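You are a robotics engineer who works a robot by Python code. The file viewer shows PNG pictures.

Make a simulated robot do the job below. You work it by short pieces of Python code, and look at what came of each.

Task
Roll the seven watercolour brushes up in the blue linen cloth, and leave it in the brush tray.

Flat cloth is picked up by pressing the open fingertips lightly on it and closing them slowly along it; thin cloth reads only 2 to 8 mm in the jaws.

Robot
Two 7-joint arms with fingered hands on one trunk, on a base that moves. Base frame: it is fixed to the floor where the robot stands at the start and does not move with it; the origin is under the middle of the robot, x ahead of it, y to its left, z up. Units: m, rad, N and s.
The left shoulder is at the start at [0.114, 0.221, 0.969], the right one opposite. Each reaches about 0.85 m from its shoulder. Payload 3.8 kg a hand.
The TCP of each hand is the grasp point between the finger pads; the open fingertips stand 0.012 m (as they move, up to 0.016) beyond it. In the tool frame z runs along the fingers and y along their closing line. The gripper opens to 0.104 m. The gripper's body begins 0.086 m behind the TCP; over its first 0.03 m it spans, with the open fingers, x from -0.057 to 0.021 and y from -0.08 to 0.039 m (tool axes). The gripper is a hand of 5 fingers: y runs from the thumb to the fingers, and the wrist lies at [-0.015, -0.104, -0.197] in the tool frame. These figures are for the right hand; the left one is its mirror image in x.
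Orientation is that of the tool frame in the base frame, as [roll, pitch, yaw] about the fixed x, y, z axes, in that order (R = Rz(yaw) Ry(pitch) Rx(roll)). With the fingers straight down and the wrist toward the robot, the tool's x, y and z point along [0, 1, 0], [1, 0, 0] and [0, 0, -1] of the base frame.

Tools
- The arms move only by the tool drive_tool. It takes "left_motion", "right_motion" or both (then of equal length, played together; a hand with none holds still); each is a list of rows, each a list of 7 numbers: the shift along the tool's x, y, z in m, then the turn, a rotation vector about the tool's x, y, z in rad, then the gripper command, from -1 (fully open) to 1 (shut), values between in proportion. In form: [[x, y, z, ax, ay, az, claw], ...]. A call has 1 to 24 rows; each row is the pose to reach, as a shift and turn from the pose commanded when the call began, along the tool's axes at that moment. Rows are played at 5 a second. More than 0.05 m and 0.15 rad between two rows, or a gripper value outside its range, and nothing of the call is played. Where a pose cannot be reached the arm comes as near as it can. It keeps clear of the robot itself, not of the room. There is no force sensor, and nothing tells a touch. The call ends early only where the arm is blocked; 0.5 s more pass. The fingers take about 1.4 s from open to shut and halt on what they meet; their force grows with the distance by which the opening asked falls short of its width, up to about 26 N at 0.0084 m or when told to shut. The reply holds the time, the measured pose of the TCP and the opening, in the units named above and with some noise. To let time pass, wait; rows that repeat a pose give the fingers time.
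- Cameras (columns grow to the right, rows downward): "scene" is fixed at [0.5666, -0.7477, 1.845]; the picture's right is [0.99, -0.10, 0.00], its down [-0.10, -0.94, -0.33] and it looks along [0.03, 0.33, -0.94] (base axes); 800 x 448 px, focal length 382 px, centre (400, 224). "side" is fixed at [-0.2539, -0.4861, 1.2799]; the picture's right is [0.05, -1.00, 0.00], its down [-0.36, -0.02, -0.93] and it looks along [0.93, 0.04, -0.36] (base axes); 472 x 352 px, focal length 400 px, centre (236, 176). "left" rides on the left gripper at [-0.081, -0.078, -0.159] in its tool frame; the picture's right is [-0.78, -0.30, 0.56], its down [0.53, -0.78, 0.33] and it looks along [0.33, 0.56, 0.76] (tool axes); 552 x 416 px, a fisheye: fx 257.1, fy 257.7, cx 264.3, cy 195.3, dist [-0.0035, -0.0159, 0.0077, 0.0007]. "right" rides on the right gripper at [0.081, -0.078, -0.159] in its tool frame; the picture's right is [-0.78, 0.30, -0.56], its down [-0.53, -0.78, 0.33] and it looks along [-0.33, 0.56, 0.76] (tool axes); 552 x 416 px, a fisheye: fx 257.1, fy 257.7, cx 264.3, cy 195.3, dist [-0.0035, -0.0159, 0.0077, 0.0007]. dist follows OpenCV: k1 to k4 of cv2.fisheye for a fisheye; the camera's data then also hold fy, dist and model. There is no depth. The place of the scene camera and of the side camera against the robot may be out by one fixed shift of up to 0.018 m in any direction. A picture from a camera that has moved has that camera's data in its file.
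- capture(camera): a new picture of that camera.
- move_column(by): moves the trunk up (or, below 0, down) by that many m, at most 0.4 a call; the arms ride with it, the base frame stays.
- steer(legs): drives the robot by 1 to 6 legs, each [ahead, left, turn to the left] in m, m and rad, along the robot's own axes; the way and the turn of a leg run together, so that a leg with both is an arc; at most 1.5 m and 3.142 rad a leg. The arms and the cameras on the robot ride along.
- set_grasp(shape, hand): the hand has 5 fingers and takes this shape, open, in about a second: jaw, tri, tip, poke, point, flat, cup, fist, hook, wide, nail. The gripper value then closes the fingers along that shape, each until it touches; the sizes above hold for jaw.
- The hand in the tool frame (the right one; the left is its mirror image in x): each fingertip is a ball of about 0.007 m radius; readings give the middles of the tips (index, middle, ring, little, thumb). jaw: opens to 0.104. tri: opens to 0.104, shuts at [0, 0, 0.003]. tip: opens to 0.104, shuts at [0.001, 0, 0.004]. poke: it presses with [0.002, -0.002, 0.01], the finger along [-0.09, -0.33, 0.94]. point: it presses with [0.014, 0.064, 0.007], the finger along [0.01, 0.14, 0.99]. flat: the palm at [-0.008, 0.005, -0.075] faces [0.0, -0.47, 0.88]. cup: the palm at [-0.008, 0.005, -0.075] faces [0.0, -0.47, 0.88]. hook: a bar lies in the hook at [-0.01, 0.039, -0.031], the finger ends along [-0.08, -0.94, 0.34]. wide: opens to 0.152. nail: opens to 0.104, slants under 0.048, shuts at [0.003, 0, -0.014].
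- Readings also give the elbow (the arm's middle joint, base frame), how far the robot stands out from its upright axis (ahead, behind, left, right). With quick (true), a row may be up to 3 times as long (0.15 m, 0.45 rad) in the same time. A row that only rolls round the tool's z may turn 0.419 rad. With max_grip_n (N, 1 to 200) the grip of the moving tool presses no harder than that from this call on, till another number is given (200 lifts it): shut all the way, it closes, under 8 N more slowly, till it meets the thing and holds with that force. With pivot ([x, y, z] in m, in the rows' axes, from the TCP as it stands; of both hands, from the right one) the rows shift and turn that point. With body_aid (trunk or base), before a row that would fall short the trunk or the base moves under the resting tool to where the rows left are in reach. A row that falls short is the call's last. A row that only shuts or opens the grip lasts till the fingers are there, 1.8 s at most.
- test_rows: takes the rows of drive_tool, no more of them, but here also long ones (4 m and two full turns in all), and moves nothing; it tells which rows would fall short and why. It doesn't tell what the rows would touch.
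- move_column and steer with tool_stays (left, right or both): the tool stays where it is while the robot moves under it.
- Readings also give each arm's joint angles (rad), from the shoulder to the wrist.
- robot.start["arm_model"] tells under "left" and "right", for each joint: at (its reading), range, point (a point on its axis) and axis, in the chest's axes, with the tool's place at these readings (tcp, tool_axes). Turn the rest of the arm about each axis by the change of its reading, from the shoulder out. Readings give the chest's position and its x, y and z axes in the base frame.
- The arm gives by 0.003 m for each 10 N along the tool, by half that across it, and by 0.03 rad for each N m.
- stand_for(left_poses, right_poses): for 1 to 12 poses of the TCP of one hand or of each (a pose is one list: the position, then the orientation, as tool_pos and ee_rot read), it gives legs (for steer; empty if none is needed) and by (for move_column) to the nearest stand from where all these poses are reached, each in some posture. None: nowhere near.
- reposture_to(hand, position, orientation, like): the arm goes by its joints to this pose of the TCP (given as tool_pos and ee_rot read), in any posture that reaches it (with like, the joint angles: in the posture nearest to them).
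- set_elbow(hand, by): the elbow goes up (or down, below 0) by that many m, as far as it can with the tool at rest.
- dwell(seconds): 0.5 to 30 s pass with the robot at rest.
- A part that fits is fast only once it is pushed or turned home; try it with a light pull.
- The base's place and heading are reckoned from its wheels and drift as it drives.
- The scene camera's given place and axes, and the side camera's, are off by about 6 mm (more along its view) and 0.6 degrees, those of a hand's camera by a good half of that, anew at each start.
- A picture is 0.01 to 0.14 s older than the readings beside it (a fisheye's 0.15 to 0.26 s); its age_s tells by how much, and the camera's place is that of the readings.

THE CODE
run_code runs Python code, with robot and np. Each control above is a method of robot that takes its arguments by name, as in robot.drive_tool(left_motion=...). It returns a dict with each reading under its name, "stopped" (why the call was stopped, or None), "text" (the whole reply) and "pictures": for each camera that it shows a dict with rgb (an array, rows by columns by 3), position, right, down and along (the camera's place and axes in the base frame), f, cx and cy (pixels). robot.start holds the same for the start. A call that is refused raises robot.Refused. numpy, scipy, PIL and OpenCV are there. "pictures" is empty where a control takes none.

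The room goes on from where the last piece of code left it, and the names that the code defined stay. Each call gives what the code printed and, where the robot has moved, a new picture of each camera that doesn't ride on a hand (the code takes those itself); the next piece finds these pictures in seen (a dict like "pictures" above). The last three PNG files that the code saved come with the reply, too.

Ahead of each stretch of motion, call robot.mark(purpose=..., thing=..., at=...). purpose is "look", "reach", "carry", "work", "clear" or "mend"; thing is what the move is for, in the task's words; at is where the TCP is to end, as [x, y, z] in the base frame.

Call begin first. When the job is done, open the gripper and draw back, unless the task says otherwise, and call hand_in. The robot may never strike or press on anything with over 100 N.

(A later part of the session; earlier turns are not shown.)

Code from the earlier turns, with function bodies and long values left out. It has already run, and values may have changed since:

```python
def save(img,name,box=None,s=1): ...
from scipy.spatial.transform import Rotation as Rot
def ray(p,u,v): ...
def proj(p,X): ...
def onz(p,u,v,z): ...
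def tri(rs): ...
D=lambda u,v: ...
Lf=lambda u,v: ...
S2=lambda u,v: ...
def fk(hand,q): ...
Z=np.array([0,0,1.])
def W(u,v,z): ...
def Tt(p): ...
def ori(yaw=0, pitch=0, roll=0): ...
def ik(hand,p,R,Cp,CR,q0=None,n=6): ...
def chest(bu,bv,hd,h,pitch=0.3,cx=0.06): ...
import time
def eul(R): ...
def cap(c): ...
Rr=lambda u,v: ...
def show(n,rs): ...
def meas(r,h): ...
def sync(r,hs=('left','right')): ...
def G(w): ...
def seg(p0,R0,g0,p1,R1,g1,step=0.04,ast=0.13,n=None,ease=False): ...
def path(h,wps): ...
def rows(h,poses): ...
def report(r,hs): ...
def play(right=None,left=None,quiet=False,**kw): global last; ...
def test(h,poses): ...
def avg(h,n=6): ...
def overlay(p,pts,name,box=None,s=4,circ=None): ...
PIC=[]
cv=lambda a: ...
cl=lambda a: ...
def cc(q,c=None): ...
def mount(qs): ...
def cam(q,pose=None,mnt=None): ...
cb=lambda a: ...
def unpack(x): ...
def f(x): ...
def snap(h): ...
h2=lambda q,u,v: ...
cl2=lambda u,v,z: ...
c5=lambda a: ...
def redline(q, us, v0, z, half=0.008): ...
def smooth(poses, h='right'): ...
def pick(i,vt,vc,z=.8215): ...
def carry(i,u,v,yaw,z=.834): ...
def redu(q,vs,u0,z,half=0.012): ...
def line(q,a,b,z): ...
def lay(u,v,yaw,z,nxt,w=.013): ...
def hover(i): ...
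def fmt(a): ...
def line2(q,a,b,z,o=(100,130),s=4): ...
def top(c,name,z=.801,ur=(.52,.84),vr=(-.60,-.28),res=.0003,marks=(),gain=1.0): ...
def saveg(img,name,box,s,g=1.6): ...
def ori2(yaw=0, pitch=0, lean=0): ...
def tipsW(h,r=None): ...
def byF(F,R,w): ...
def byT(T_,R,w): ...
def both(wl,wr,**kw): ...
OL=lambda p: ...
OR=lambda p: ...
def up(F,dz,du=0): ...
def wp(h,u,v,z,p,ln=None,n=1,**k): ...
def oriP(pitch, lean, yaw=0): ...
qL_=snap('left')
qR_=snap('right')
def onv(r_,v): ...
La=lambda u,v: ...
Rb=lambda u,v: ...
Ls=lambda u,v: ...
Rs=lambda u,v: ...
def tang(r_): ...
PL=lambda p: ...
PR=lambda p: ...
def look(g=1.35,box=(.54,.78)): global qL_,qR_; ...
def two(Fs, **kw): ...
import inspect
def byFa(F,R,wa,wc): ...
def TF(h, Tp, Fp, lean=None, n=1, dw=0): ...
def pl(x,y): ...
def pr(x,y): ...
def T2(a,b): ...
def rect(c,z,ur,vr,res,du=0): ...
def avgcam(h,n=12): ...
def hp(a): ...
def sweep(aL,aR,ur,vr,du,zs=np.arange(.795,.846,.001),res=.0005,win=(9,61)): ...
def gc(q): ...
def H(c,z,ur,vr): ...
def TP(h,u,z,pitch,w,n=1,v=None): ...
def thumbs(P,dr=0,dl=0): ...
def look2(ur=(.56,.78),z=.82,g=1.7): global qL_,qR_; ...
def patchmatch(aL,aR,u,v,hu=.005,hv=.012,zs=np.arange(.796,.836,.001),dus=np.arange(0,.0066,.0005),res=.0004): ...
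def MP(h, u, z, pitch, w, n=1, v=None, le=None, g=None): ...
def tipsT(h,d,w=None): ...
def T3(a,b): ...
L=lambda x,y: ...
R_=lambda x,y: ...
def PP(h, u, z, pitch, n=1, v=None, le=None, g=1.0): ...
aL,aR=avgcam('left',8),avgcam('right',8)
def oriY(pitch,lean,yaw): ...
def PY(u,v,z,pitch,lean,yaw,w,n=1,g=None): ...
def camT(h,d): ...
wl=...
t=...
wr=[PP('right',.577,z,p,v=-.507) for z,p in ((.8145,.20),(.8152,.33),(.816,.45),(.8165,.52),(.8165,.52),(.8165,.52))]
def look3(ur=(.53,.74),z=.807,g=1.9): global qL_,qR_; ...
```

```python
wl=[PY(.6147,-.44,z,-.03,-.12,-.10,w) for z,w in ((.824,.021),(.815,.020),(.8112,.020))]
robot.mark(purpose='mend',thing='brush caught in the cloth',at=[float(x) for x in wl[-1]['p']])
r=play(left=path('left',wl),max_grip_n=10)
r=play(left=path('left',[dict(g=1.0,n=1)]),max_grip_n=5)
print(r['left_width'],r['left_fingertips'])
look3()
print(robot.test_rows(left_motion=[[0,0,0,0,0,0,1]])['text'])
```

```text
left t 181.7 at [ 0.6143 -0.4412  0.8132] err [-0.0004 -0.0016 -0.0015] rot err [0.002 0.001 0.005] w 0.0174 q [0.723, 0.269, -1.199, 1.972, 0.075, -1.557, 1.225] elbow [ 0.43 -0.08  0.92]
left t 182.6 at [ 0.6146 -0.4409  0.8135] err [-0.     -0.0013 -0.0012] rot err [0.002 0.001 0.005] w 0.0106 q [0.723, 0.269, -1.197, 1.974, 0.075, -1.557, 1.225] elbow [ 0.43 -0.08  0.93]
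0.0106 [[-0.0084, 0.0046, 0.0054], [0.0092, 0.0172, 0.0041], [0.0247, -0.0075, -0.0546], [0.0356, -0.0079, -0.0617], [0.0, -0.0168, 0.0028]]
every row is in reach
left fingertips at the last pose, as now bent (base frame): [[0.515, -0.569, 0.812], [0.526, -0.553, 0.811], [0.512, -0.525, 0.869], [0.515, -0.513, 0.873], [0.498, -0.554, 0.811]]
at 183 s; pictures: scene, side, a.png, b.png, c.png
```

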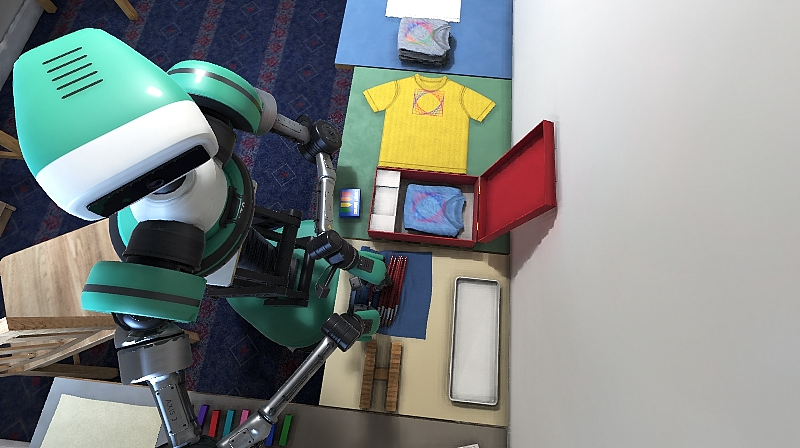

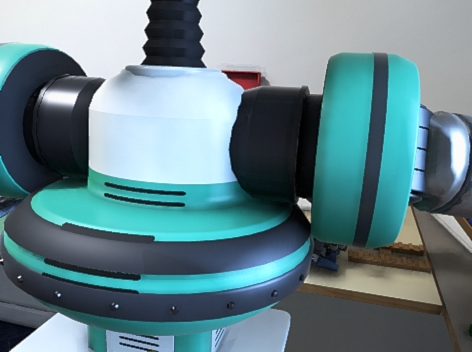

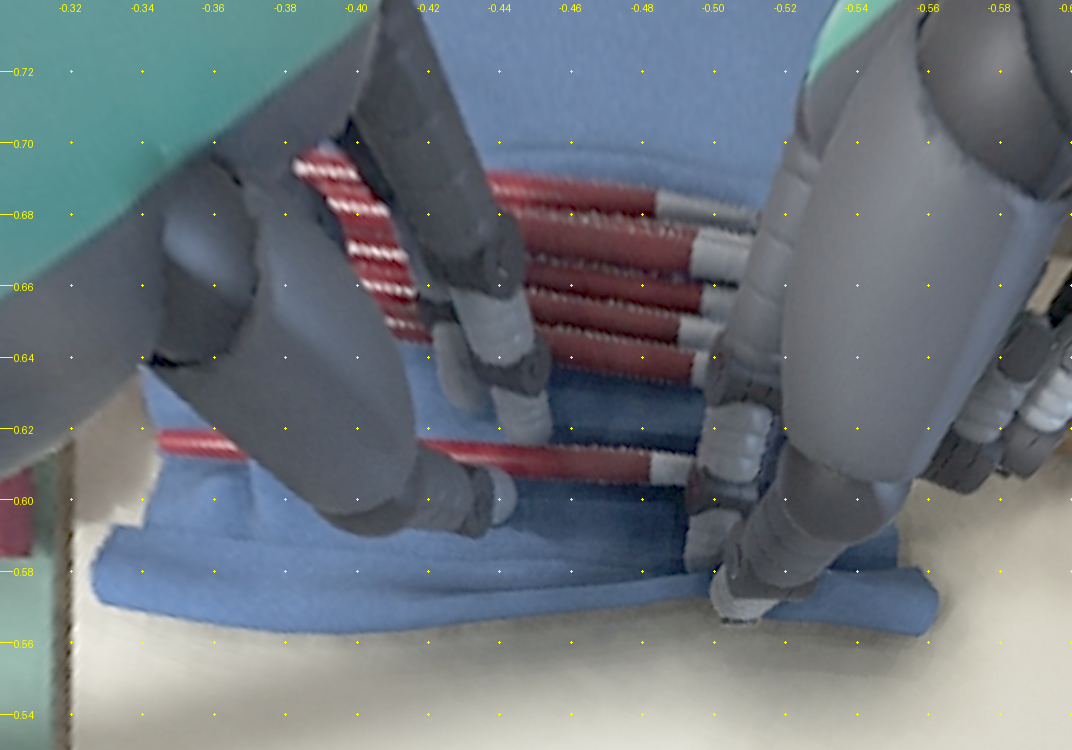

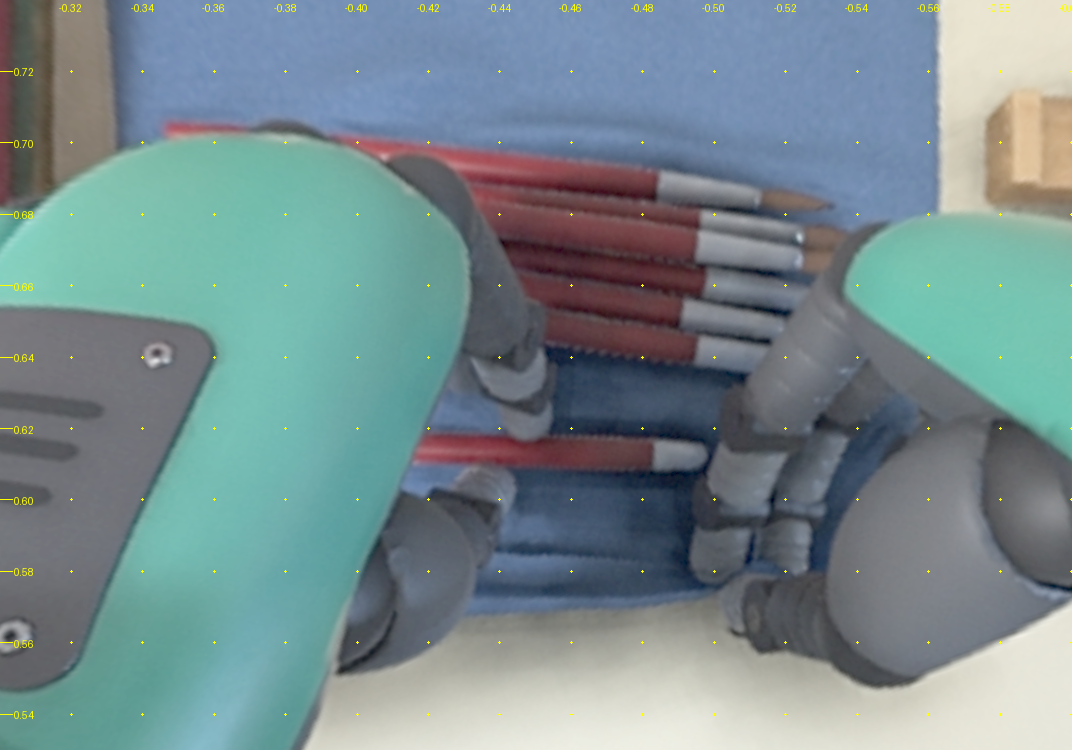

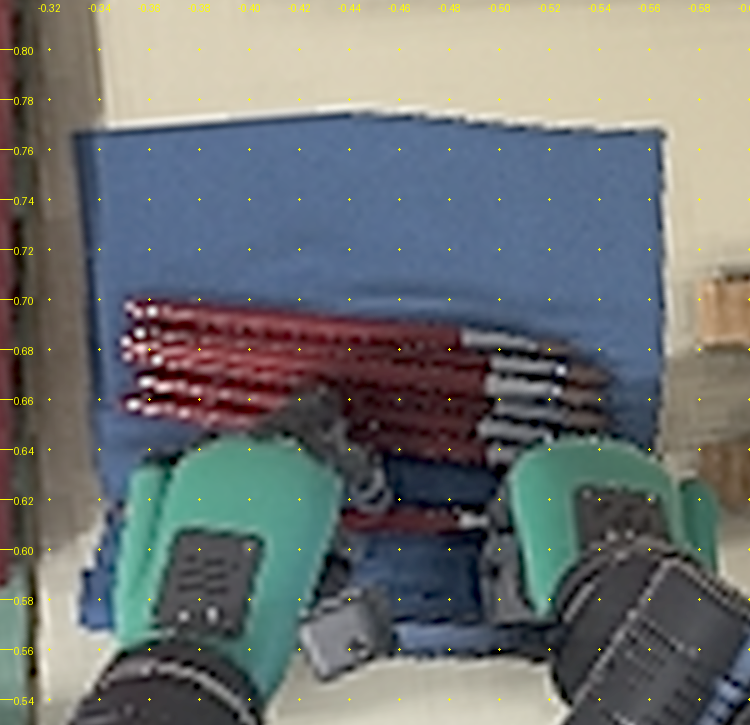

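```python
wl=[PY(.6147+du,-.44+dv,z,-.03,-.12,-.10,0,g=1.0) for du,dv,z in ((0,.002,.8145),(.001,.010,.8175),(.0015,.020,.8205),(.002,.029,.823),(.002,.033,.824))]
robot.mark(purpose='mend',thing='brush caught in the cloth',at=[float(x) for x in wl[-1]['p']])
r=play(left=path('left',wl),max_grip_n=6)
print(r['left_width'],r['left_fingertips'])
look3()
```

```text
left t 184.4 at [ 0.6164 -0.4077  0.8275] err [-0.0003 -0.0012  0.    ] rot err [0.002 0.001 0.005] w 0.0001 q [0.726, 0.375, -1.159, 2.079, 0.133, -1.567, 1.21] elbow [ 0.43 -0.05  0.93]
0.0001 [[-0.0088, 0.0048, 0.0041], [0.0094, 0.0056, 0.0039], [0.0247, -0.0075, -0.0546], [0.0366, -0.0077, -0.0612], [0.0003, -0.0067, 0.0032]]
at 185 s; pictures: scene, side, a.png, b.png, c.png
```

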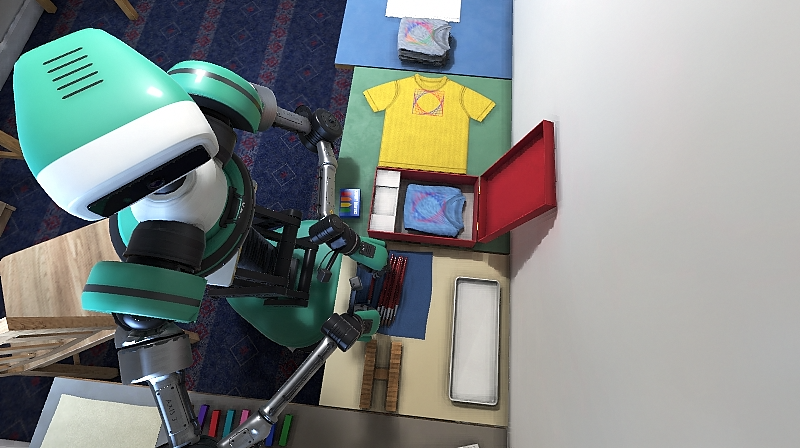

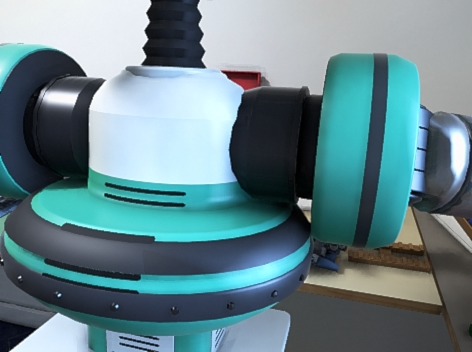

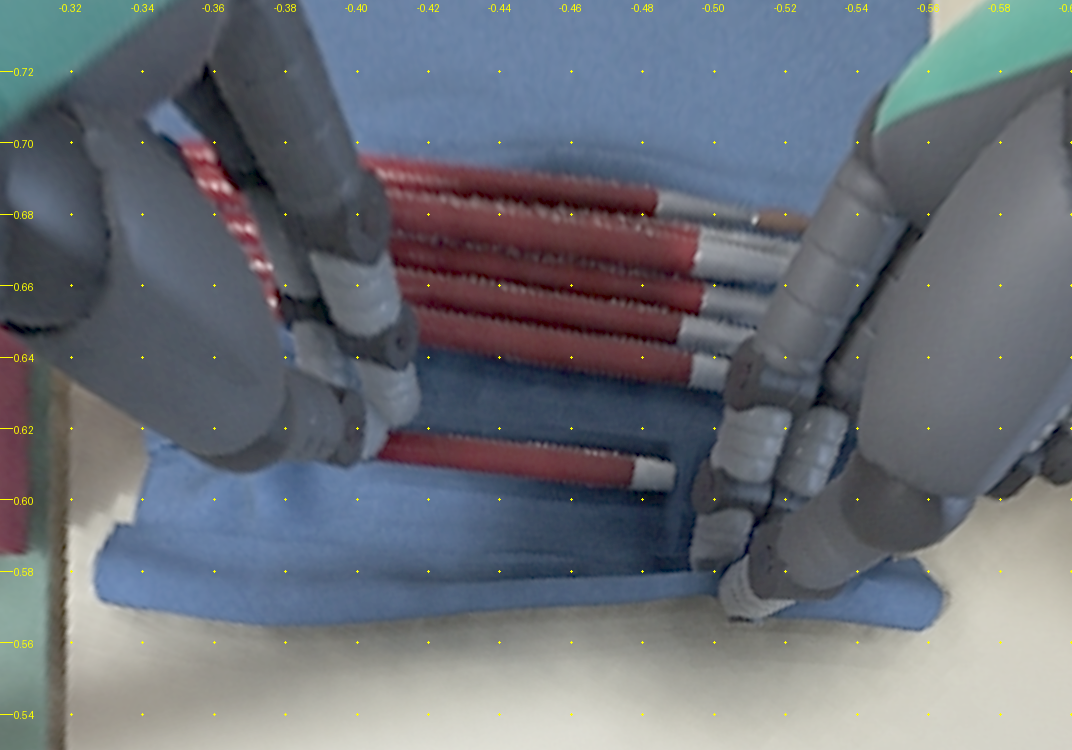

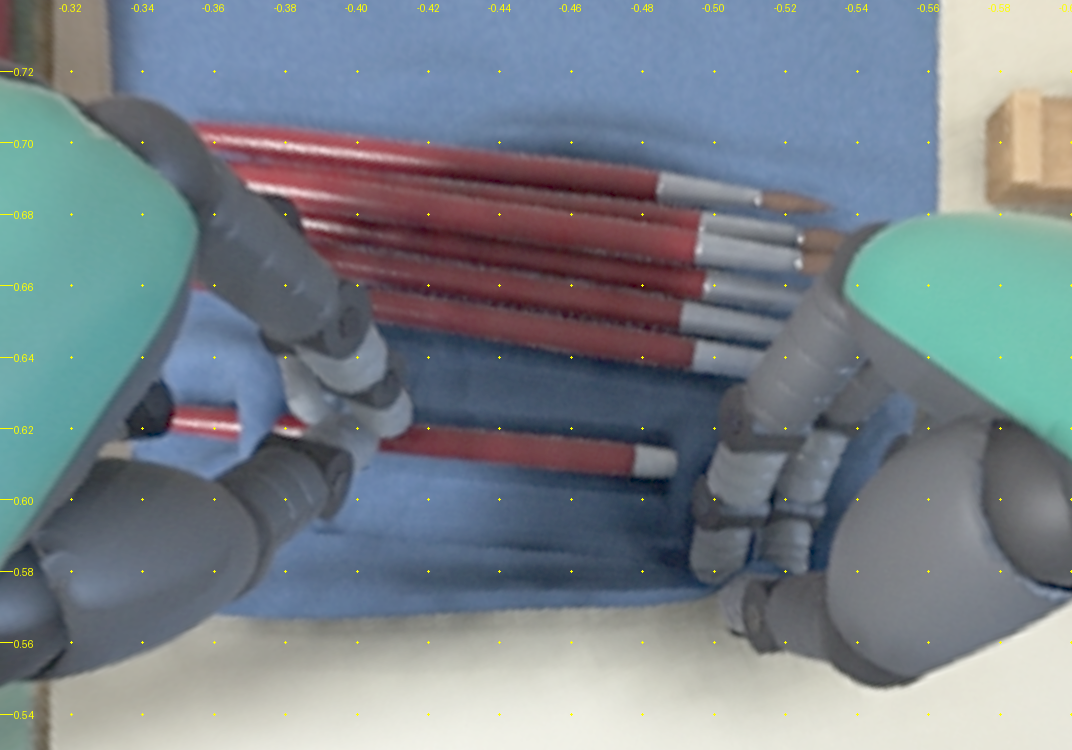

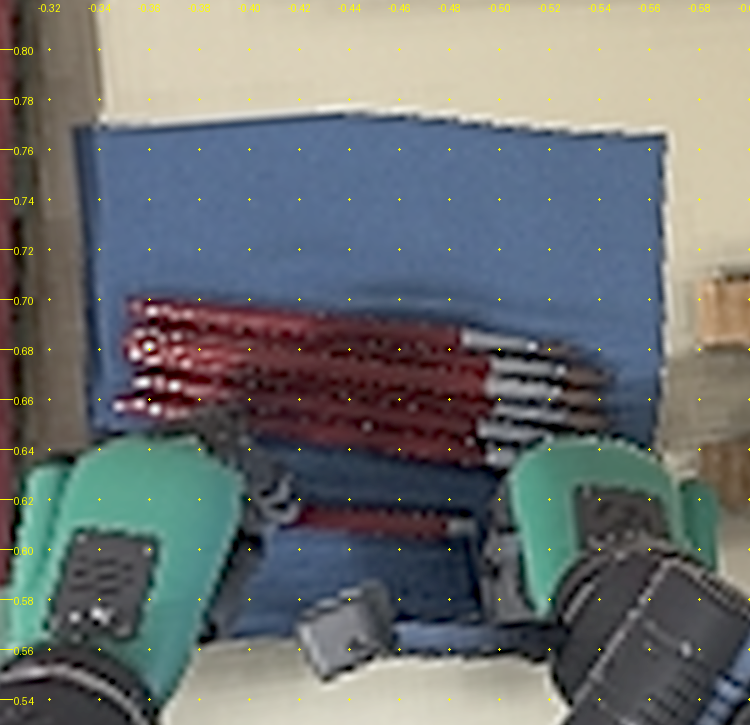

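```python
import types
fs=[(k,v) for k,v in list(globals().items()) if isinstance(v,types.FunctionType) and v.__module__==two.__module__]
print([k for k,v in fs])
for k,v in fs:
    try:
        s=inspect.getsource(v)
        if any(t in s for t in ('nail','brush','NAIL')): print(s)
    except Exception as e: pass
for i in range(0,48,1):
    q=PIC[i];print(i,q['h'],Tt(q['tool'][0]).round(4),round(q['w'],4),q['tips'][0],q['tips'][4],np.round(q['tool'][1][2],2))
```

```text
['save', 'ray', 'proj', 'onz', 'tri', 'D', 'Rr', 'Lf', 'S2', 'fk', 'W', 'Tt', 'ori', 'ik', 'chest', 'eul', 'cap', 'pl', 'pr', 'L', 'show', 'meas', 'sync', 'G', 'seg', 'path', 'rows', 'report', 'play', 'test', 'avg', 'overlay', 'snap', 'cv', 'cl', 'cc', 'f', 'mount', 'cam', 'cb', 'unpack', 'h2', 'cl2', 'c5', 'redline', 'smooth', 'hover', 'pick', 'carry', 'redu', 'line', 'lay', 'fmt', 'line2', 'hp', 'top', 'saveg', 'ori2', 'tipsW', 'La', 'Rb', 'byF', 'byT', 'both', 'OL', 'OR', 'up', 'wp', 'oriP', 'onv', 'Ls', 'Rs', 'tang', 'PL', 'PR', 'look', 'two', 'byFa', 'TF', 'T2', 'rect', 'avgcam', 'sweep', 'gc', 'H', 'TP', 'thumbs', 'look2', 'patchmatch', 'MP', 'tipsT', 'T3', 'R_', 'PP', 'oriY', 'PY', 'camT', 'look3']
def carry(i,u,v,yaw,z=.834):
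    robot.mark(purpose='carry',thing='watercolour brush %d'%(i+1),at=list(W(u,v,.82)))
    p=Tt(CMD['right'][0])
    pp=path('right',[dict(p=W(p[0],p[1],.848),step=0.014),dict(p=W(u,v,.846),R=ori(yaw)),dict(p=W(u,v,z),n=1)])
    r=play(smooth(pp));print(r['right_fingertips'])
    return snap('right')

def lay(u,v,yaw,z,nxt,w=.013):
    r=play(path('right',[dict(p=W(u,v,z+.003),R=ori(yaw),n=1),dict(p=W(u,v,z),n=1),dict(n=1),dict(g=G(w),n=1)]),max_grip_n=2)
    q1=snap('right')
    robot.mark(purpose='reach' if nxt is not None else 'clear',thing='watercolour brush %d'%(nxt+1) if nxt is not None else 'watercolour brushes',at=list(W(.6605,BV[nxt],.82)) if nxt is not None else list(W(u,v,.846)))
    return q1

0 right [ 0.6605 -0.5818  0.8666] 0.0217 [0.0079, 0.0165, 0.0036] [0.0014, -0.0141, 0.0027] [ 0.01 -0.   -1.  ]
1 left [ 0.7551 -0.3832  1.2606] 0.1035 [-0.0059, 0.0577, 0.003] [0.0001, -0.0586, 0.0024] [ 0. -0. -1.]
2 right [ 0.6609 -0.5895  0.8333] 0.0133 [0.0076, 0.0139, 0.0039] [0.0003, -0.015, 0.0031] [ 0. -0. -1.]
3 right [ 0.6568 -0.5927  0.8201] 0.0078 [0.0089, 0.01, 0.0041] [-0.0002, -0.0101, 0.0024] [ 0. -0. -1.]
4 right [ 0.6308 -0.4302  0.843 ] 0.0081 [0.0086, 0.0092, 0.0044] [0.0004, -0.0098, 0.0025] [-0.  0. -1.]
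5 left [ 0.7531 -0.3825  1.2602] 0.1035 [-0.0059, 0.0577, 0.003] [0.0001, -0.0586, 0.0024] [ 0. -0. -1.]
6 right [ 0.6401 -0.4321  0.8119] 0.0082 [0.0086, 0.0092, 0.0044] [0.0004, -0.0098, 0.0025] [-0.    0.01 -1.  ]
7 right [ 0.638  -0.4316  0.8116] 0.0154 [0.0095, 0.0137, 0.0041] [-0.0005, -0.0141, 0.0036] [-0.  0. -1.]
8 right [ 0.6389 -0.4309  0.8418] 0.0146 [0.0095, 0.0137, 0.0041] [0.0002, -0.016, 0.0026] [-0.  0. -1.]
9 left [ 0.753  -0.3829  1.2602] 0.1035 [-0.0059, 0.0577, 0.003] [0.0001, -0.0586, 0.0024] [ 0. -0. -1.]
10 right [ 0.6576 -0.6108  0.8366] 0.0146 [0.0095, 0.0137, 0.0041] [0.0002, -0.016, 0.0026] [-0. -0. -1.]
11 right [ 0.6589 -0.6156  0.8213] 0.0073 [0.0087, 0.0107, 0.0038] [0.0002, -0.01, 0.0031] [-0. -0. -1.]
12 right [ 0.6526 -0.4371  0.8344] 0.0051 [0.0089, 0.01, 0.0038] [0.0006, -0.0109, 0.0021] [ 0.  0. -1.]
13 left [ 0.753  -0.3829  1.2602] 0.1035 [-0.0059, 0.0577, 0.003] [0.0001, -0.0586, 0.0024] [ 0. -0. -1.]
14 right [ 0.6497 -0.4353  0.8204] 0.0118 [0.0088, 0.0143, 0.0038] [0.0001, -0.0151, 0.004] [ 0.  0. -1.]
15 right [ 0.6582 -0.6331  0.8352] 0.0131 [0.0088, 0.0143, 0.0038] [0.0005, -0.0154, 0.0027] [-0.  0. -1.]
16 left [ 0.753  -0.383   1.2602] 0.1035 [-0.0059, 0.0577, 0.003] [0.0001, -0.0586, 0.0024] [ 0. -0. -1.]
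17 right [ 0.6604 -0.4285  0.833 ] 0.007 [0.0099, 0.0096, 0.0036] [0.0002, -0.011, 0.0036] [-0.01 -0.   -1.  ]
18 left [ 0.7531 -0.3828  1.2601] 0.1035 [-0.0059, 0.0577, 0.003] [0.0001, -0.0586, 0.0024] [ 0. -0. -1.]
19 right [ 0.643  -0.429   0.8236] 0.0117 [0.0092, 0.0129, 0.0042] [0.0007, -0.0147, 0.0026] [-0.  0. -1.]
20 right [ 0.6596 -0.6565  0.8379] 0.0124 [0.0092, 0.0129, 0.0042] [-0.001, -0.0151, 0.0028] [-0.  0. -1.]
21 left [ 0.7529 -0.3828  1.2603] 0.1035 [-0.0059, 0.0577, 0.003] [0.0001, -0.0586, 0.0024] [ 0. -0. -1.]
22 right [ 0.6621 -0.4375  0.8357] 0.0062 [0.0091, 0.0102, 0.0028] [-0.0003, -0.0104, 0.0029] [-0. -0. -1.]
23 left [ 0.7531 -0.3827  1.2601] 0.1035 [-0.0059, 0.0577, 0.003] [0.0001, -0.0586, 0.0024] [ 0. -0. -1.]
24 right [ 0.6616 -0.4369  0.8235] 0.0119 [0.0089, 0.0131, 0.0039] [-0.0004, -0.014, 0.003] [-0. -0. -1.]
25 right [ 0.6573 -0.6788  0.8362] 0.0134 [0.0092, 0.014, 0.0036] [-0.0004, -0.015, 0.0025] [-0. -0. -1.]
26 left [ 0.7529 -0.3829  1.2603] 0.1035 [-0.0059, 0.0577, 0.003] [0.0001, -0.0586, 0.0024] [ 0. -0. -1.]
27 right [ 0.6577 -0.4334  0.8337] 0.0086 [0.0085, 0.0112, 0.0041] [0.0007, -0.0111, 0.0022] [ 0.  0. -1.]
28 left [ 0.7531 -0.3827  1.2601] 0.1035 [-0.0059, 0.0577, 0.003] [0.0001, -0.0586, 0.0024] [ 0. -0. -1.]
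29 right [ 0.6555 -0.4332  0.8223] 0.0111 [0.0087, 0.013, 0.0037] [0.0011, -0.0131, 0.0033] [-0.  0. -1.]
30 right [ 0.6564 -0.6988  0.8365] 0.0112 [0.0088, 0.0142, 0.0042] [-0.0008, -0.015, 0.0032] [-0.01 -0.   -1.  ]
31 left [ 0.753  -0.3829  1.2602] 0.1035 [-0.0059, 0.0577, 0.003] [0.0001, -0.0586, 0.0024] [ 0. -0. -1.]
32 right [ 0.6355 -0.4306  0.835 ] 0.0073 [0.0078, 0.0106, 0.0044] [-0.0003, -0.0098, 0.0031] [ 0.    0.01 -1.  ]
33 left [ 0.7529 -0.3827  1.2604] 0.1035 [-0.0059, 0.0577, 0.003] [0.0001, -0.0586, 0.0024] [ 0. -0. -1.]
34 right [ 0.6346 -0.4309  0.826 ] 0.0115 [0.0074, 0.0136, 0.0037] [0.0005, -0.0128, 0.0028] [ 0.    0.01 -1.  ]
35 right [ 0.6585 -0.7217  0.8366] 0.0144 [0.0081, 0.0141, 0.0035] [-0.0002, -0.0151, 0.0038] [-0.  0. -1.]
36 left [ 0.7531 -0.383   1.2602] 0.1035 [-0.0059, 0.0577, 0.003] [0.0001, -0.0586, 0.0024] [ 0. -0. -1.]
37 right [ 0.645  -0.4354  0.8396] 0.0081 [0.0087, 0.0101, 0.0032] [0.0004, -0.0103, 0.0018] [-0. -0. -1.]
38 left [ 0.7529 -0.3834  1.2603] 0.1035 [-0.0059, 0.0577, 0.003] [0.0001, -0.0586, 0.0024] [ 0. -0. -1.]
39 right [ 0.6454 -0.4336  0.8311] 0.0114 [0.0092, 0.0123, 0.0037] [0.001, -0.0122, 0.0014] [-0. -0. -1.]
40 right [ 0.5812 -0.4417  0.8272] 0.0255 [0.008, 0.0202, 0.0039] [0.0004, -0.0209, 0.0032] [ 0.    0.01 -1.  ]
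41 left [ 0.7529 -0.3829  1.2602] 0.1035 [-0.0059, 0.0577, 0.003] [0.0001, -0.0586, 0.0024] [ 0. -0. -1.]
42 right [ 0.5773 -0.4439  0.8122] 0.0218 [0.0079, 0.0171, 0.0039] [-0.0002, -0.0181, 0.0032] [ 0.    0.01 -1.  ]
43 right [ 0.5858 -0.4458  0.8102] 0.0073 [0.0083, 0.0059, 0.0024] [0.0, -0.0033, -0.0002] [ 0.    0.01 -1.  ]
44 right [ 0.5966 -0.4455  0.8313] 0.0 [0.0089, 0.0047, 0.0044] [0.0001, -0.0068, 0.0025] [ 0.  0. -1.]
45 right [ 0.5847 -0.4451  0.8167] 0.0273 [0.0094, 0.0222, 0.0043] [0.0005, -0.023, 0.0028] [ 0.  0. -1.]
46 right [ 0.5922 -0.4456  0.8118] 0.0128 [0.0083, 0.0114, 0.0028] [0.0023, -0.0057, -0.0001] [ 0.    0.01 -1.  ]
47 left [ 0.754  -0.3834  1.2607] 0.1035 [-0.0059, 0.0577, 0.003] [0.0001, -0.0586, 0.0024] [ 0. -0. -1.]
at 185 s; pictures: none, as the robot has not moved
```

```python
wl=[PY(.615,-.418,.826,-.02,-.10,-.09,.008),PY(.6135,-.435,.825,-.01,-.07,-.08,.012),PY(.6125,-.443,.821,0,-.06,-.075,.012)]
t=robot.test_rows(left_motion=rows('left',path('left',wl+[PY(.6125,-.443,.8085,0,-.06,-.075,.012)])));print(t['text'][:200])
robot.mark(purpose='mend',thing='brush caught in the cloth',at=[float(x) for x in wl[-1]['p']])
r=play(left=path('left',wl),max_grip_n=14)
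time.sleep(.4);qL_=snap('left');qR_=snap('right')
for q,nm in ((qL_,'a.png'),(qR_,'b.png')):
    top(cam(q),nm,z=.8065,ur=(.575,.665),vr=(-.53,-.37),res=.00015,gain=1.9)
top(cam(qR_),'c.png',z=.821,ur=(.575,.665),vr=(-.53,-.37),res=.00015,gain=1.9)
print([Tt(x).round(4) for x in tipsW('left')])
```

```text
every row is in reach
left fingertips at the last pose, as now bent (base frame): [[0.508, -0.57, 0.808], [0.515, -0.553, 0.808], [0.509, -0.531, 0.868], [0.512, -0.52, 0.874], [0.504, -0.559, 0.81]]
left t 185.7 at [ 0.6123 -0.4433  0.8239] err [-0.0002 -0.0005 -0.0006] rot err [-0.002 -0.     0.009] w 0.0111 q [0.764, 0.211, -1.206, 1.95, 0.093, -1.669, 1.216] elbow [ 0.44 -0.1   0.93]
[array([ 0.6253, -0.4536,  0.8211]), array([ 0.6267, -0.4357,  0.82  ]), array([ 0.6066, -0.4144,  0.8789]), array([ 0.6076, -0.4021,  0.884 ]), array([ 0.5989, -0.4425,  0.8213])]
at 186 s; pictures: scene, side, a.png, b.png, c.png
```

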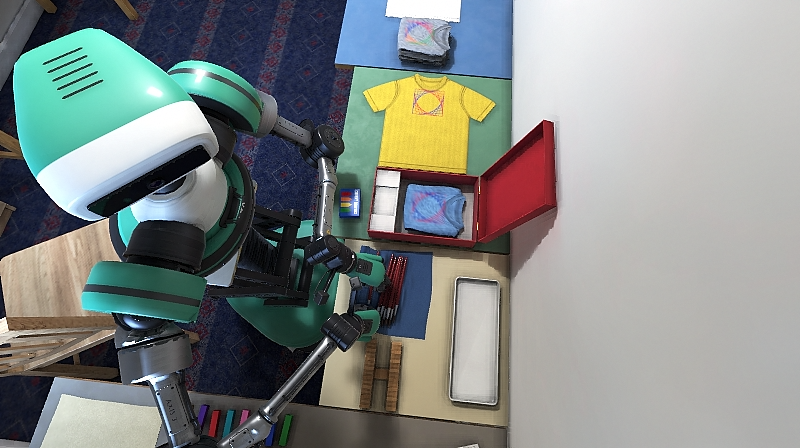

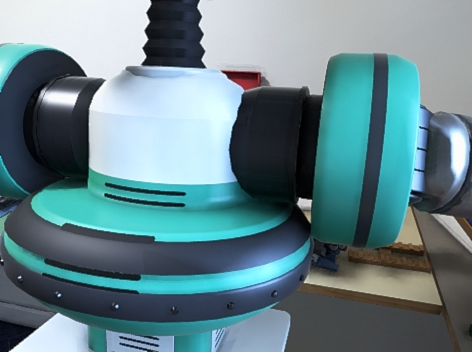

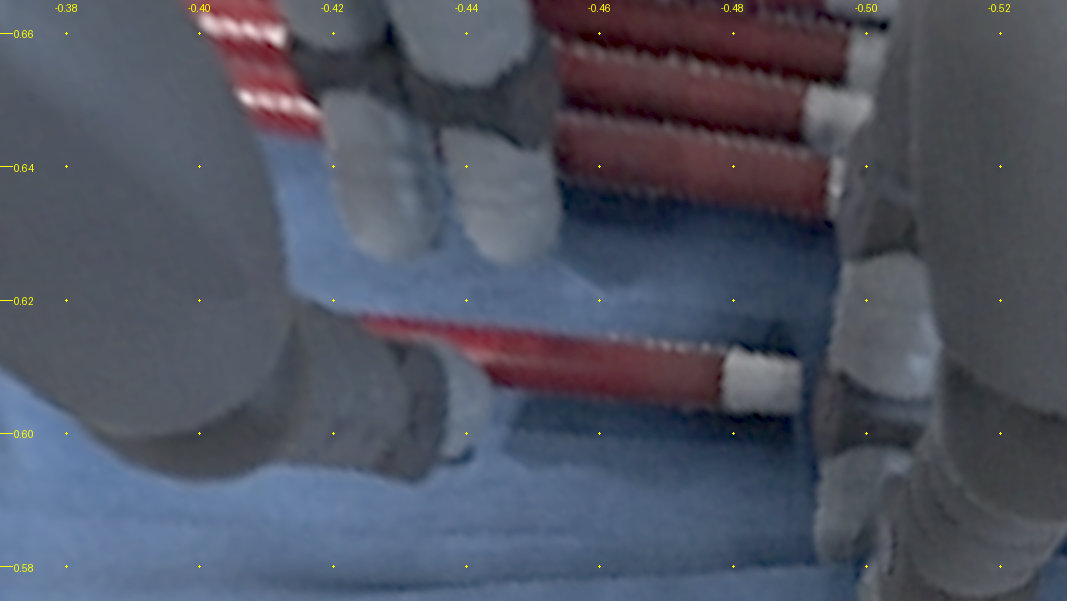

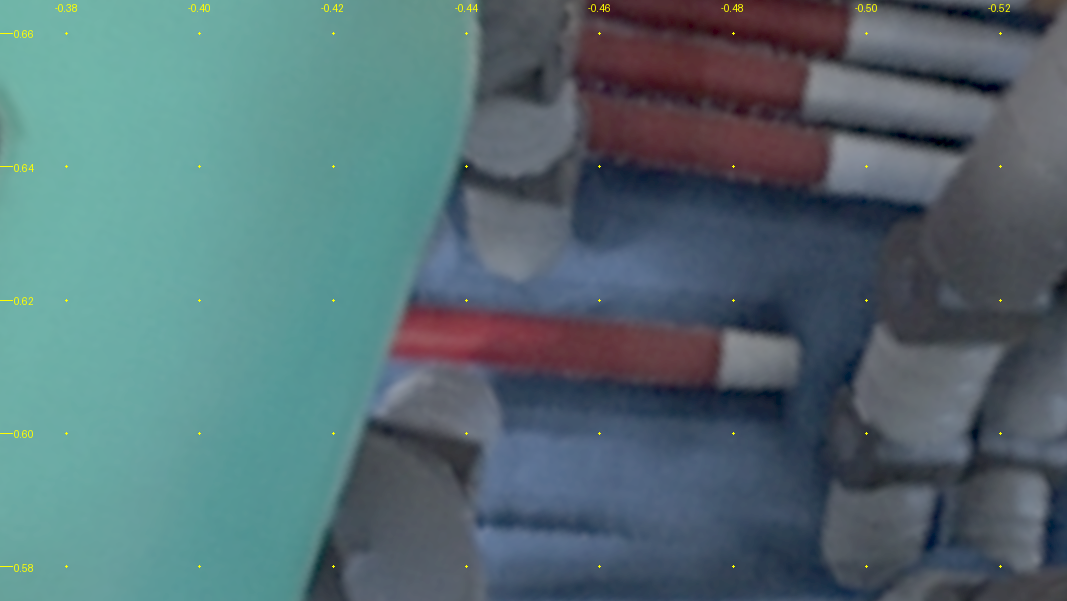

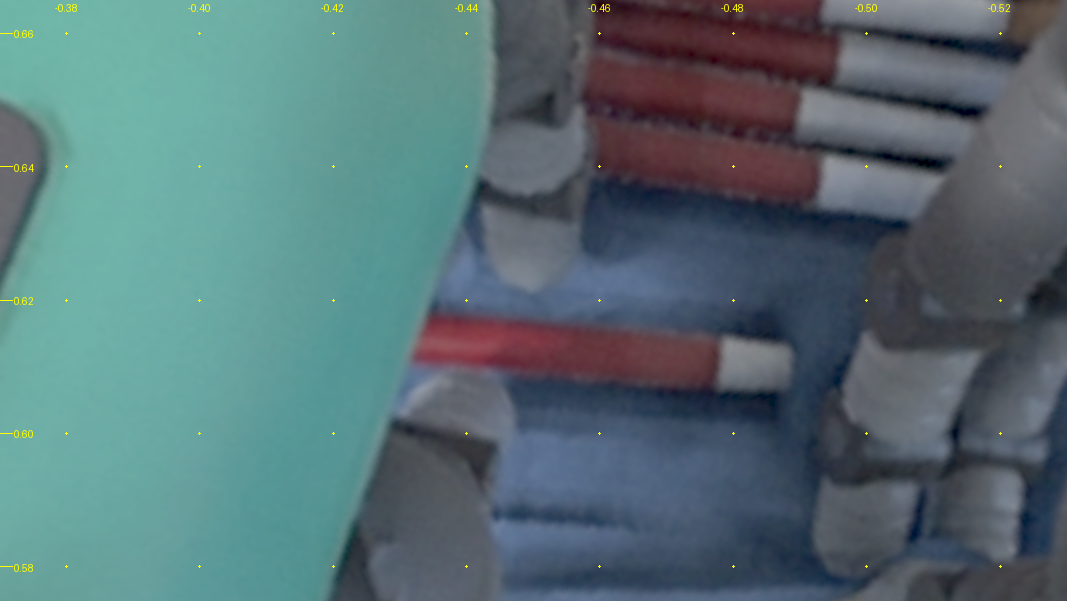

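```python
wl=[PY(.6115,-.443,z,0,-.06,-.08,.012) for z in (.812,.8088)]
robot.mark(purpose='mend',thing='brush caught in the cloth',at=[float(x) for x in wl[-1]['p']])
r=play(left=path('left',wl),max_grip_n=14)
r=play(left=path('left',[dict(g=1.0,n=1)]),max_grip_n=14)
print(r['left_width'],r['left_fingertips'])
if r['left_width']>.005:
    wl=[PY(.6115+dv*.06,-.443+dv,.8092,0,-.06,-.08,0,g=1.0) for dv in (.005,.013,.022,.029,.032)]
    r=play(left=path('left',wl),max_grip_n=14)
    print(r['left_width'],r['left_fingertips'])
look3()
```

```text
left t 186.8 at [ 0.6125 -0.4437  0.8127] err [ 0.0009 -0.0009  0.0004] rot err [-0.003 -0.001  0.003] w 0.0112 q [0.75, 0.215, -1.218, 1.932, 0.077, -1.641, 1.223] elbow [ 0.44 -0.1   0.93]
left t 187.5 at [ 0.6129 -0.4442  0.8137] err [ 0.0014 -0.0014  0.0014] rot err [-0.005 -0.001  0.003] w 0.0002 q [0.75, 0.216, -1.216, 1.934, 0.077, -1.641, 1.223] elbow [ 0.44 -0.1   0.93]
0.0002 [[-0.0096, 0.0071, 0.0053], [0.0086, 0.0111, 0.0045], [0.0241, -0.0074, -0.0548], [0.0366, -0.008, -0.0618], [0.0009, -0.0119, 0.0036]]
at 188 s; pictures: scene, side, a.png, b.png, c.png
```

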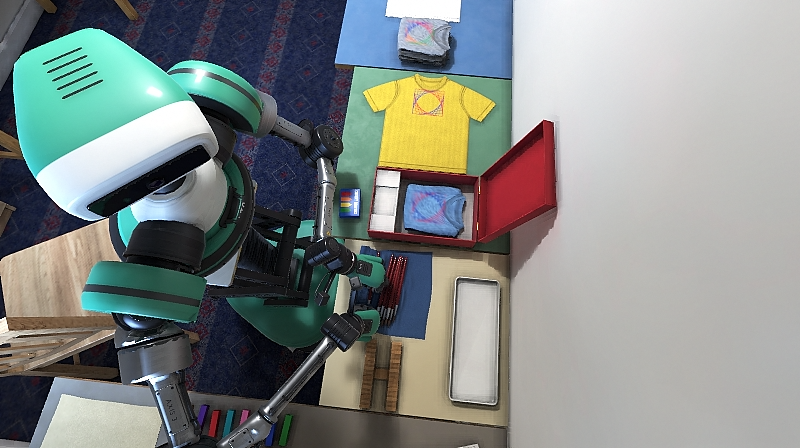

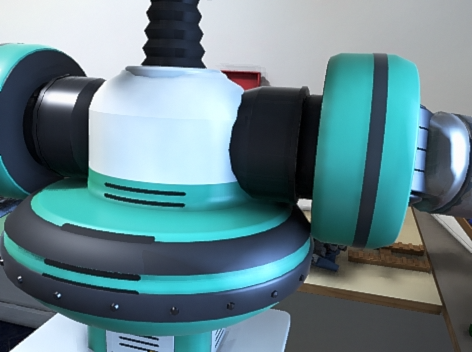

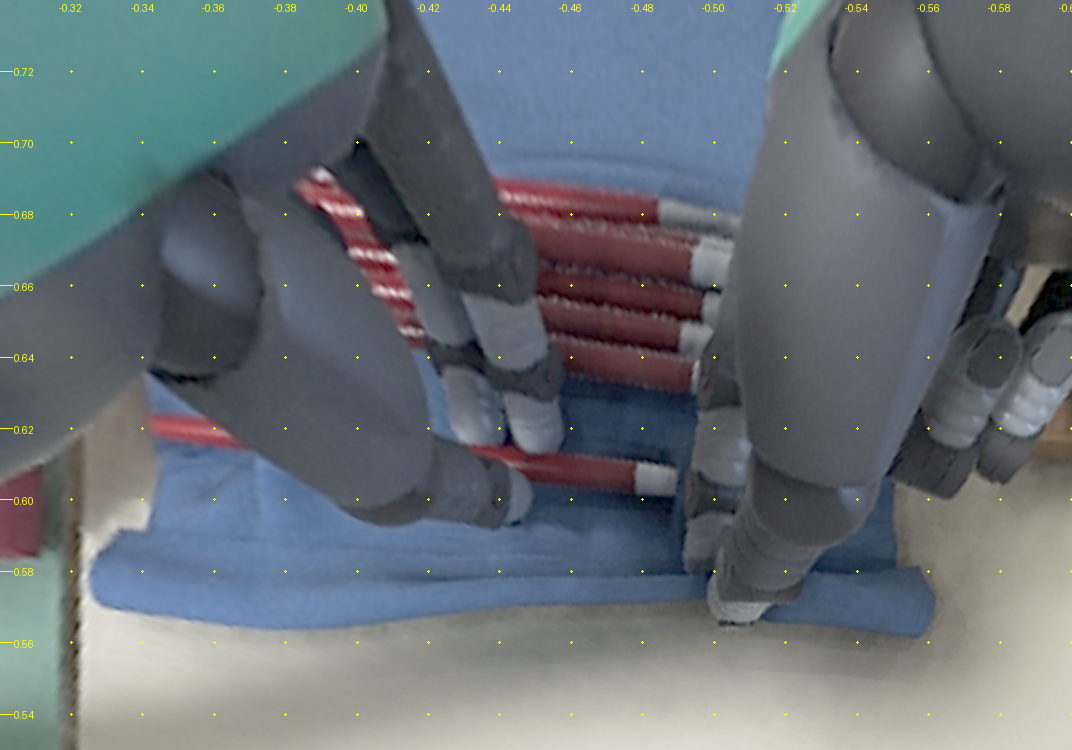

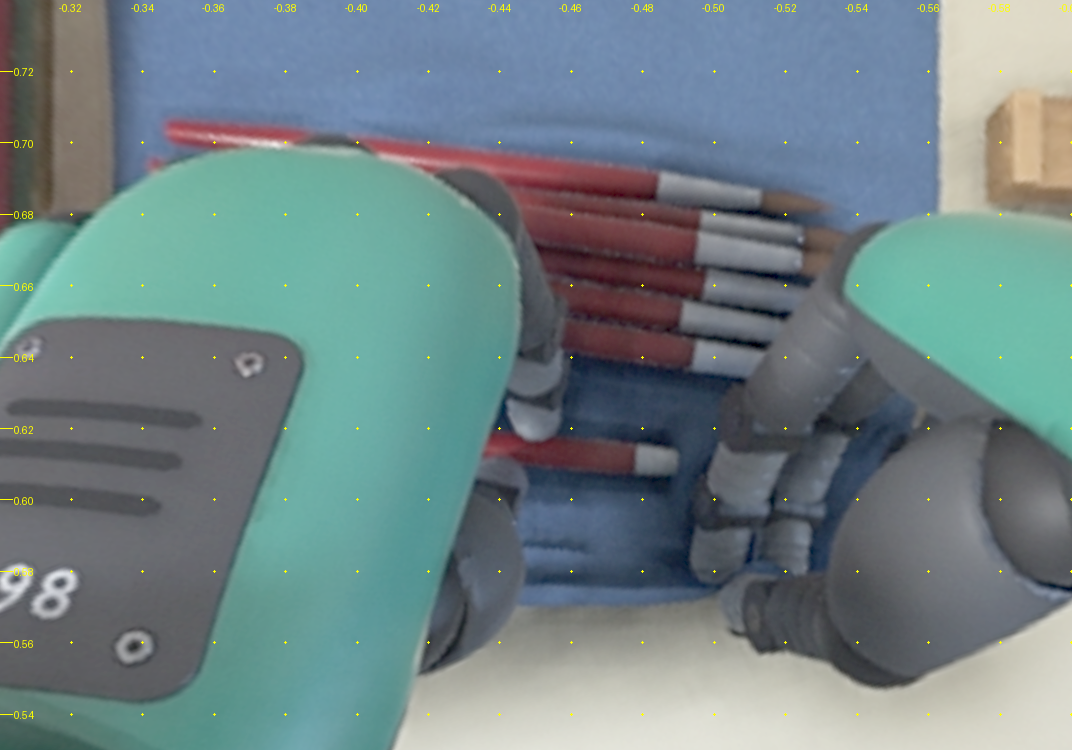

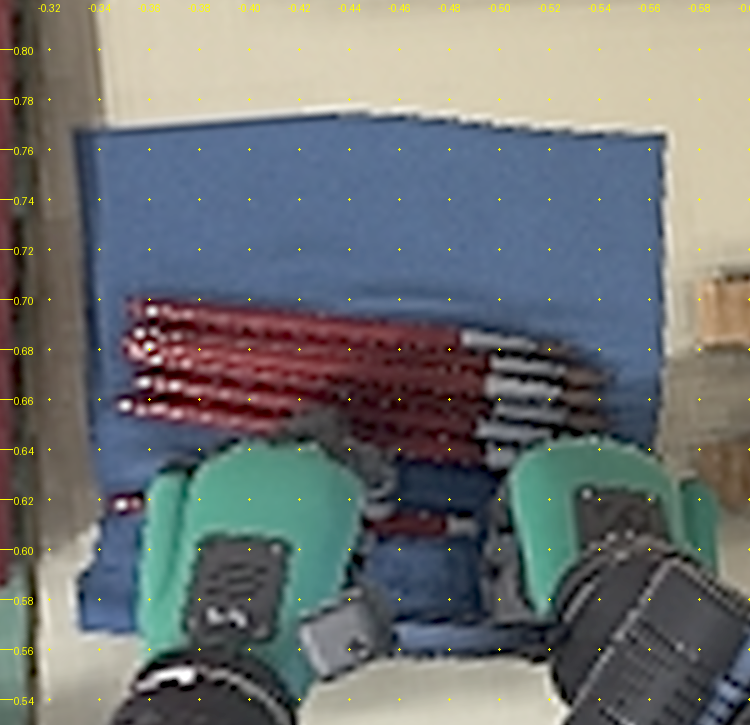

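```python
wl=[PY(.6115+dv*.08,-.443+dv,.8094,0,-.06,-.08,0,g=1.0) for dv in (.005,.013,.022,.029,.032)]
robot.mark(purpose='mend',thing='brush caught in the cloth',at=[float(x) for x in wl[-1]['p']])
r=play(left=path('left',wl),max_grip_n=14)
print(r['left_width'],r['left_fingertips'])
look3()
```

```text
left t 189.3 at [ 0.6145 -0.4128  0.814 ] err [ 0.0004 -0.002   0.0011] rot err [0.002 0.004 0.004] w 0.0002 q [0.74, 0.318, -1.192, 2.009, 0.117, -1.623, 1.208] elbow [ 0.44 -0.07  0.93]
0.0002 [[-0.0095, 0.0069, 0.0041], [0.0089, 0.0081, 0.0043], [0.0251, -0.0045, -0.0657], [0.0372, -0.0052, -0.0712], [-0.0001, -0.0092, 0.0042]]
at 190 s; pictures: scene, side, a.png, b.png, c.png
```

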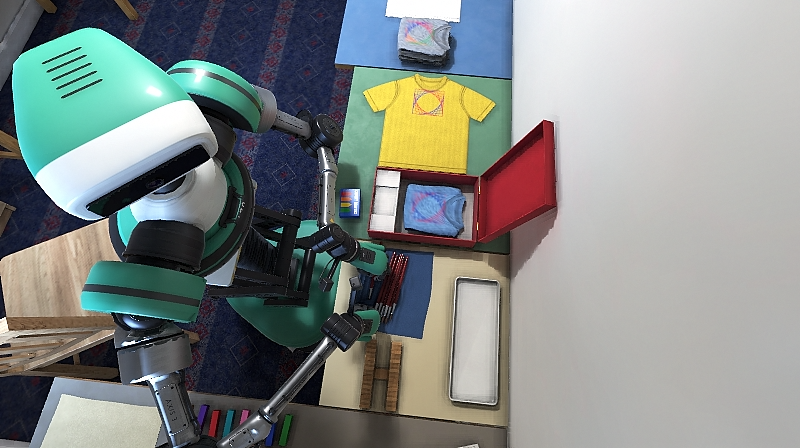

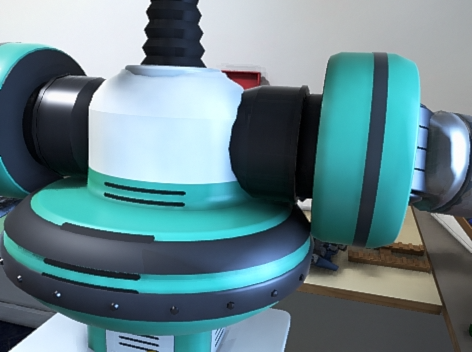

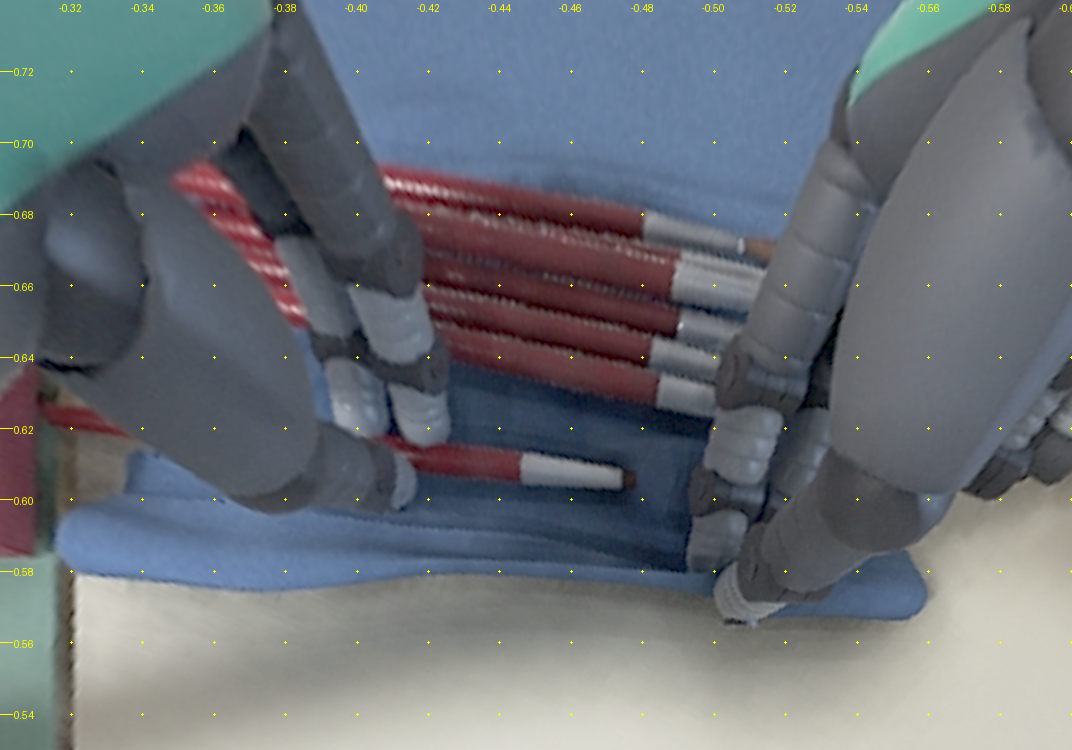

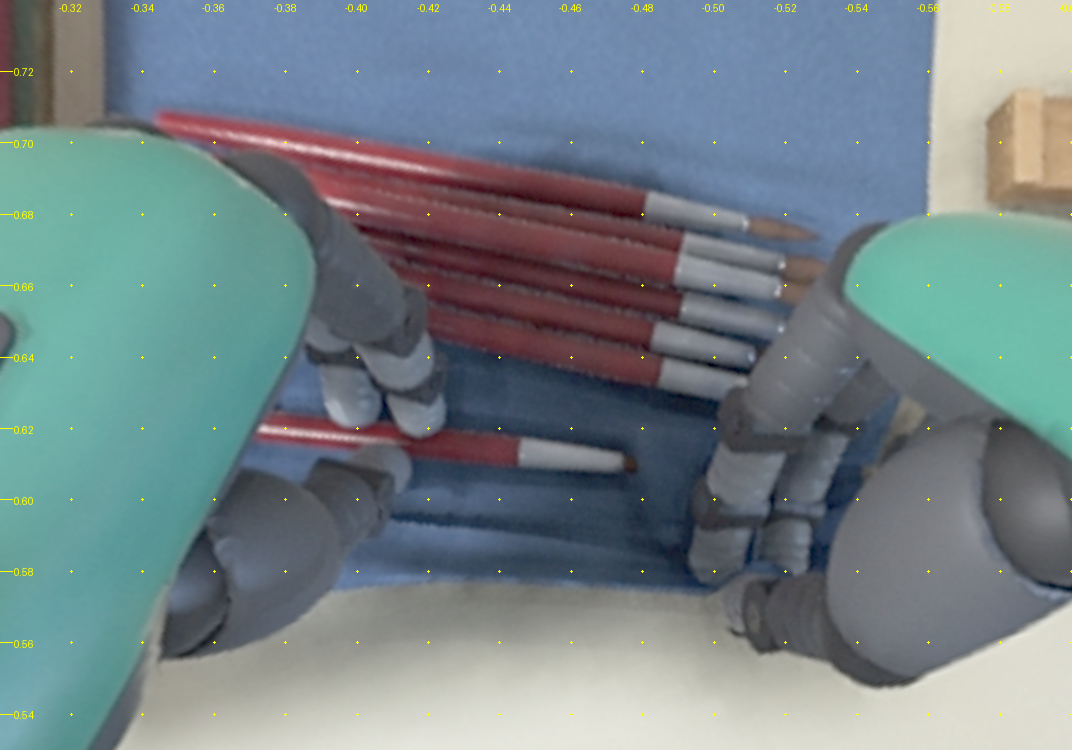

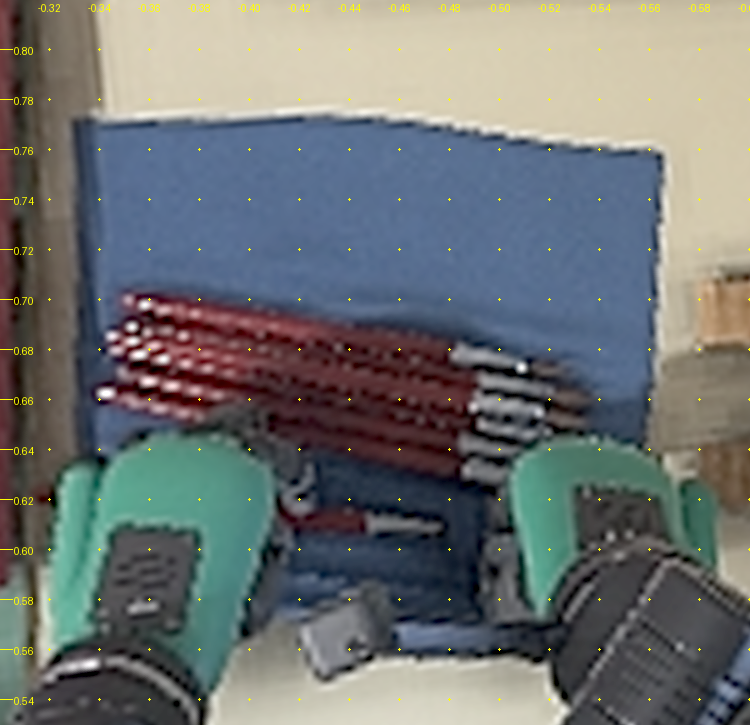

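```python
wl=[PY(.614,-.411+dv,z,0,-.06,-.08,0,g=1.0) for dv,z in ((0,.8102),(.001,.8105),(.002,.8105),(.002,.8105))]
wr=[PP('right',u,.816,.52,v=v) for u,v in ((.579,-.512),(.583,-.521),(.587,-.529),(.588,-.532))]
robot.mark(purpose='mend',thing='brush caught in the cloth',at=[float(x) for x in wr[-1]['p']])
r=both(wl,wr,max_grip_n=14)
print(r['left_width'],r['right_width'])
look3()
```

```text
right t 190.9 at [ 0.5865 -0.5342  0.8192] err [-0.0032 -0.0012  0.0003] rot err [0.001 0.002 0.013] w 0.0019 q [1.21, 1.206, -1.428, 2.1, 1.295, -1.122, 1.047] elbow [ 0.36 -0.84  1.1 ]
left t 190.9 at [ 0.6146 -0.4088  0.8141] err [ 0.0006 -0.      0.0001] rot err [0.003 0.005 0.002] w 0.0002 q [0.738, 0.323, -1.189, 2.014, 0.119, -1.625, 1.208] elbow [ 0.43 -0.07  0.93]
left tips [[0.6208, -0.4183, 0.8103], [0.6228, -0.4008, 0.8092], [0.6048, -0.4084, 0.8098]] [[-0.0087, 0.0075, 0.0042], [0.0089, 0.0081, 0.0043], [-0.0001, -0.0092, 0.0042]]
right tips [[0.5947, -0.5237, 0.8145], [0.5929, -0.5416, 0.8111], [0.5839, -0.5317, 0.82]] [[0.0085, 0.0065, 0.0039], [-0.0097, 0.0067, 0.0025], [0.0007, -0.0055, 0.0022]]
0.0002 0.0019
at 191 s; pictures: scene, side, a.png, b.png, c.png
```

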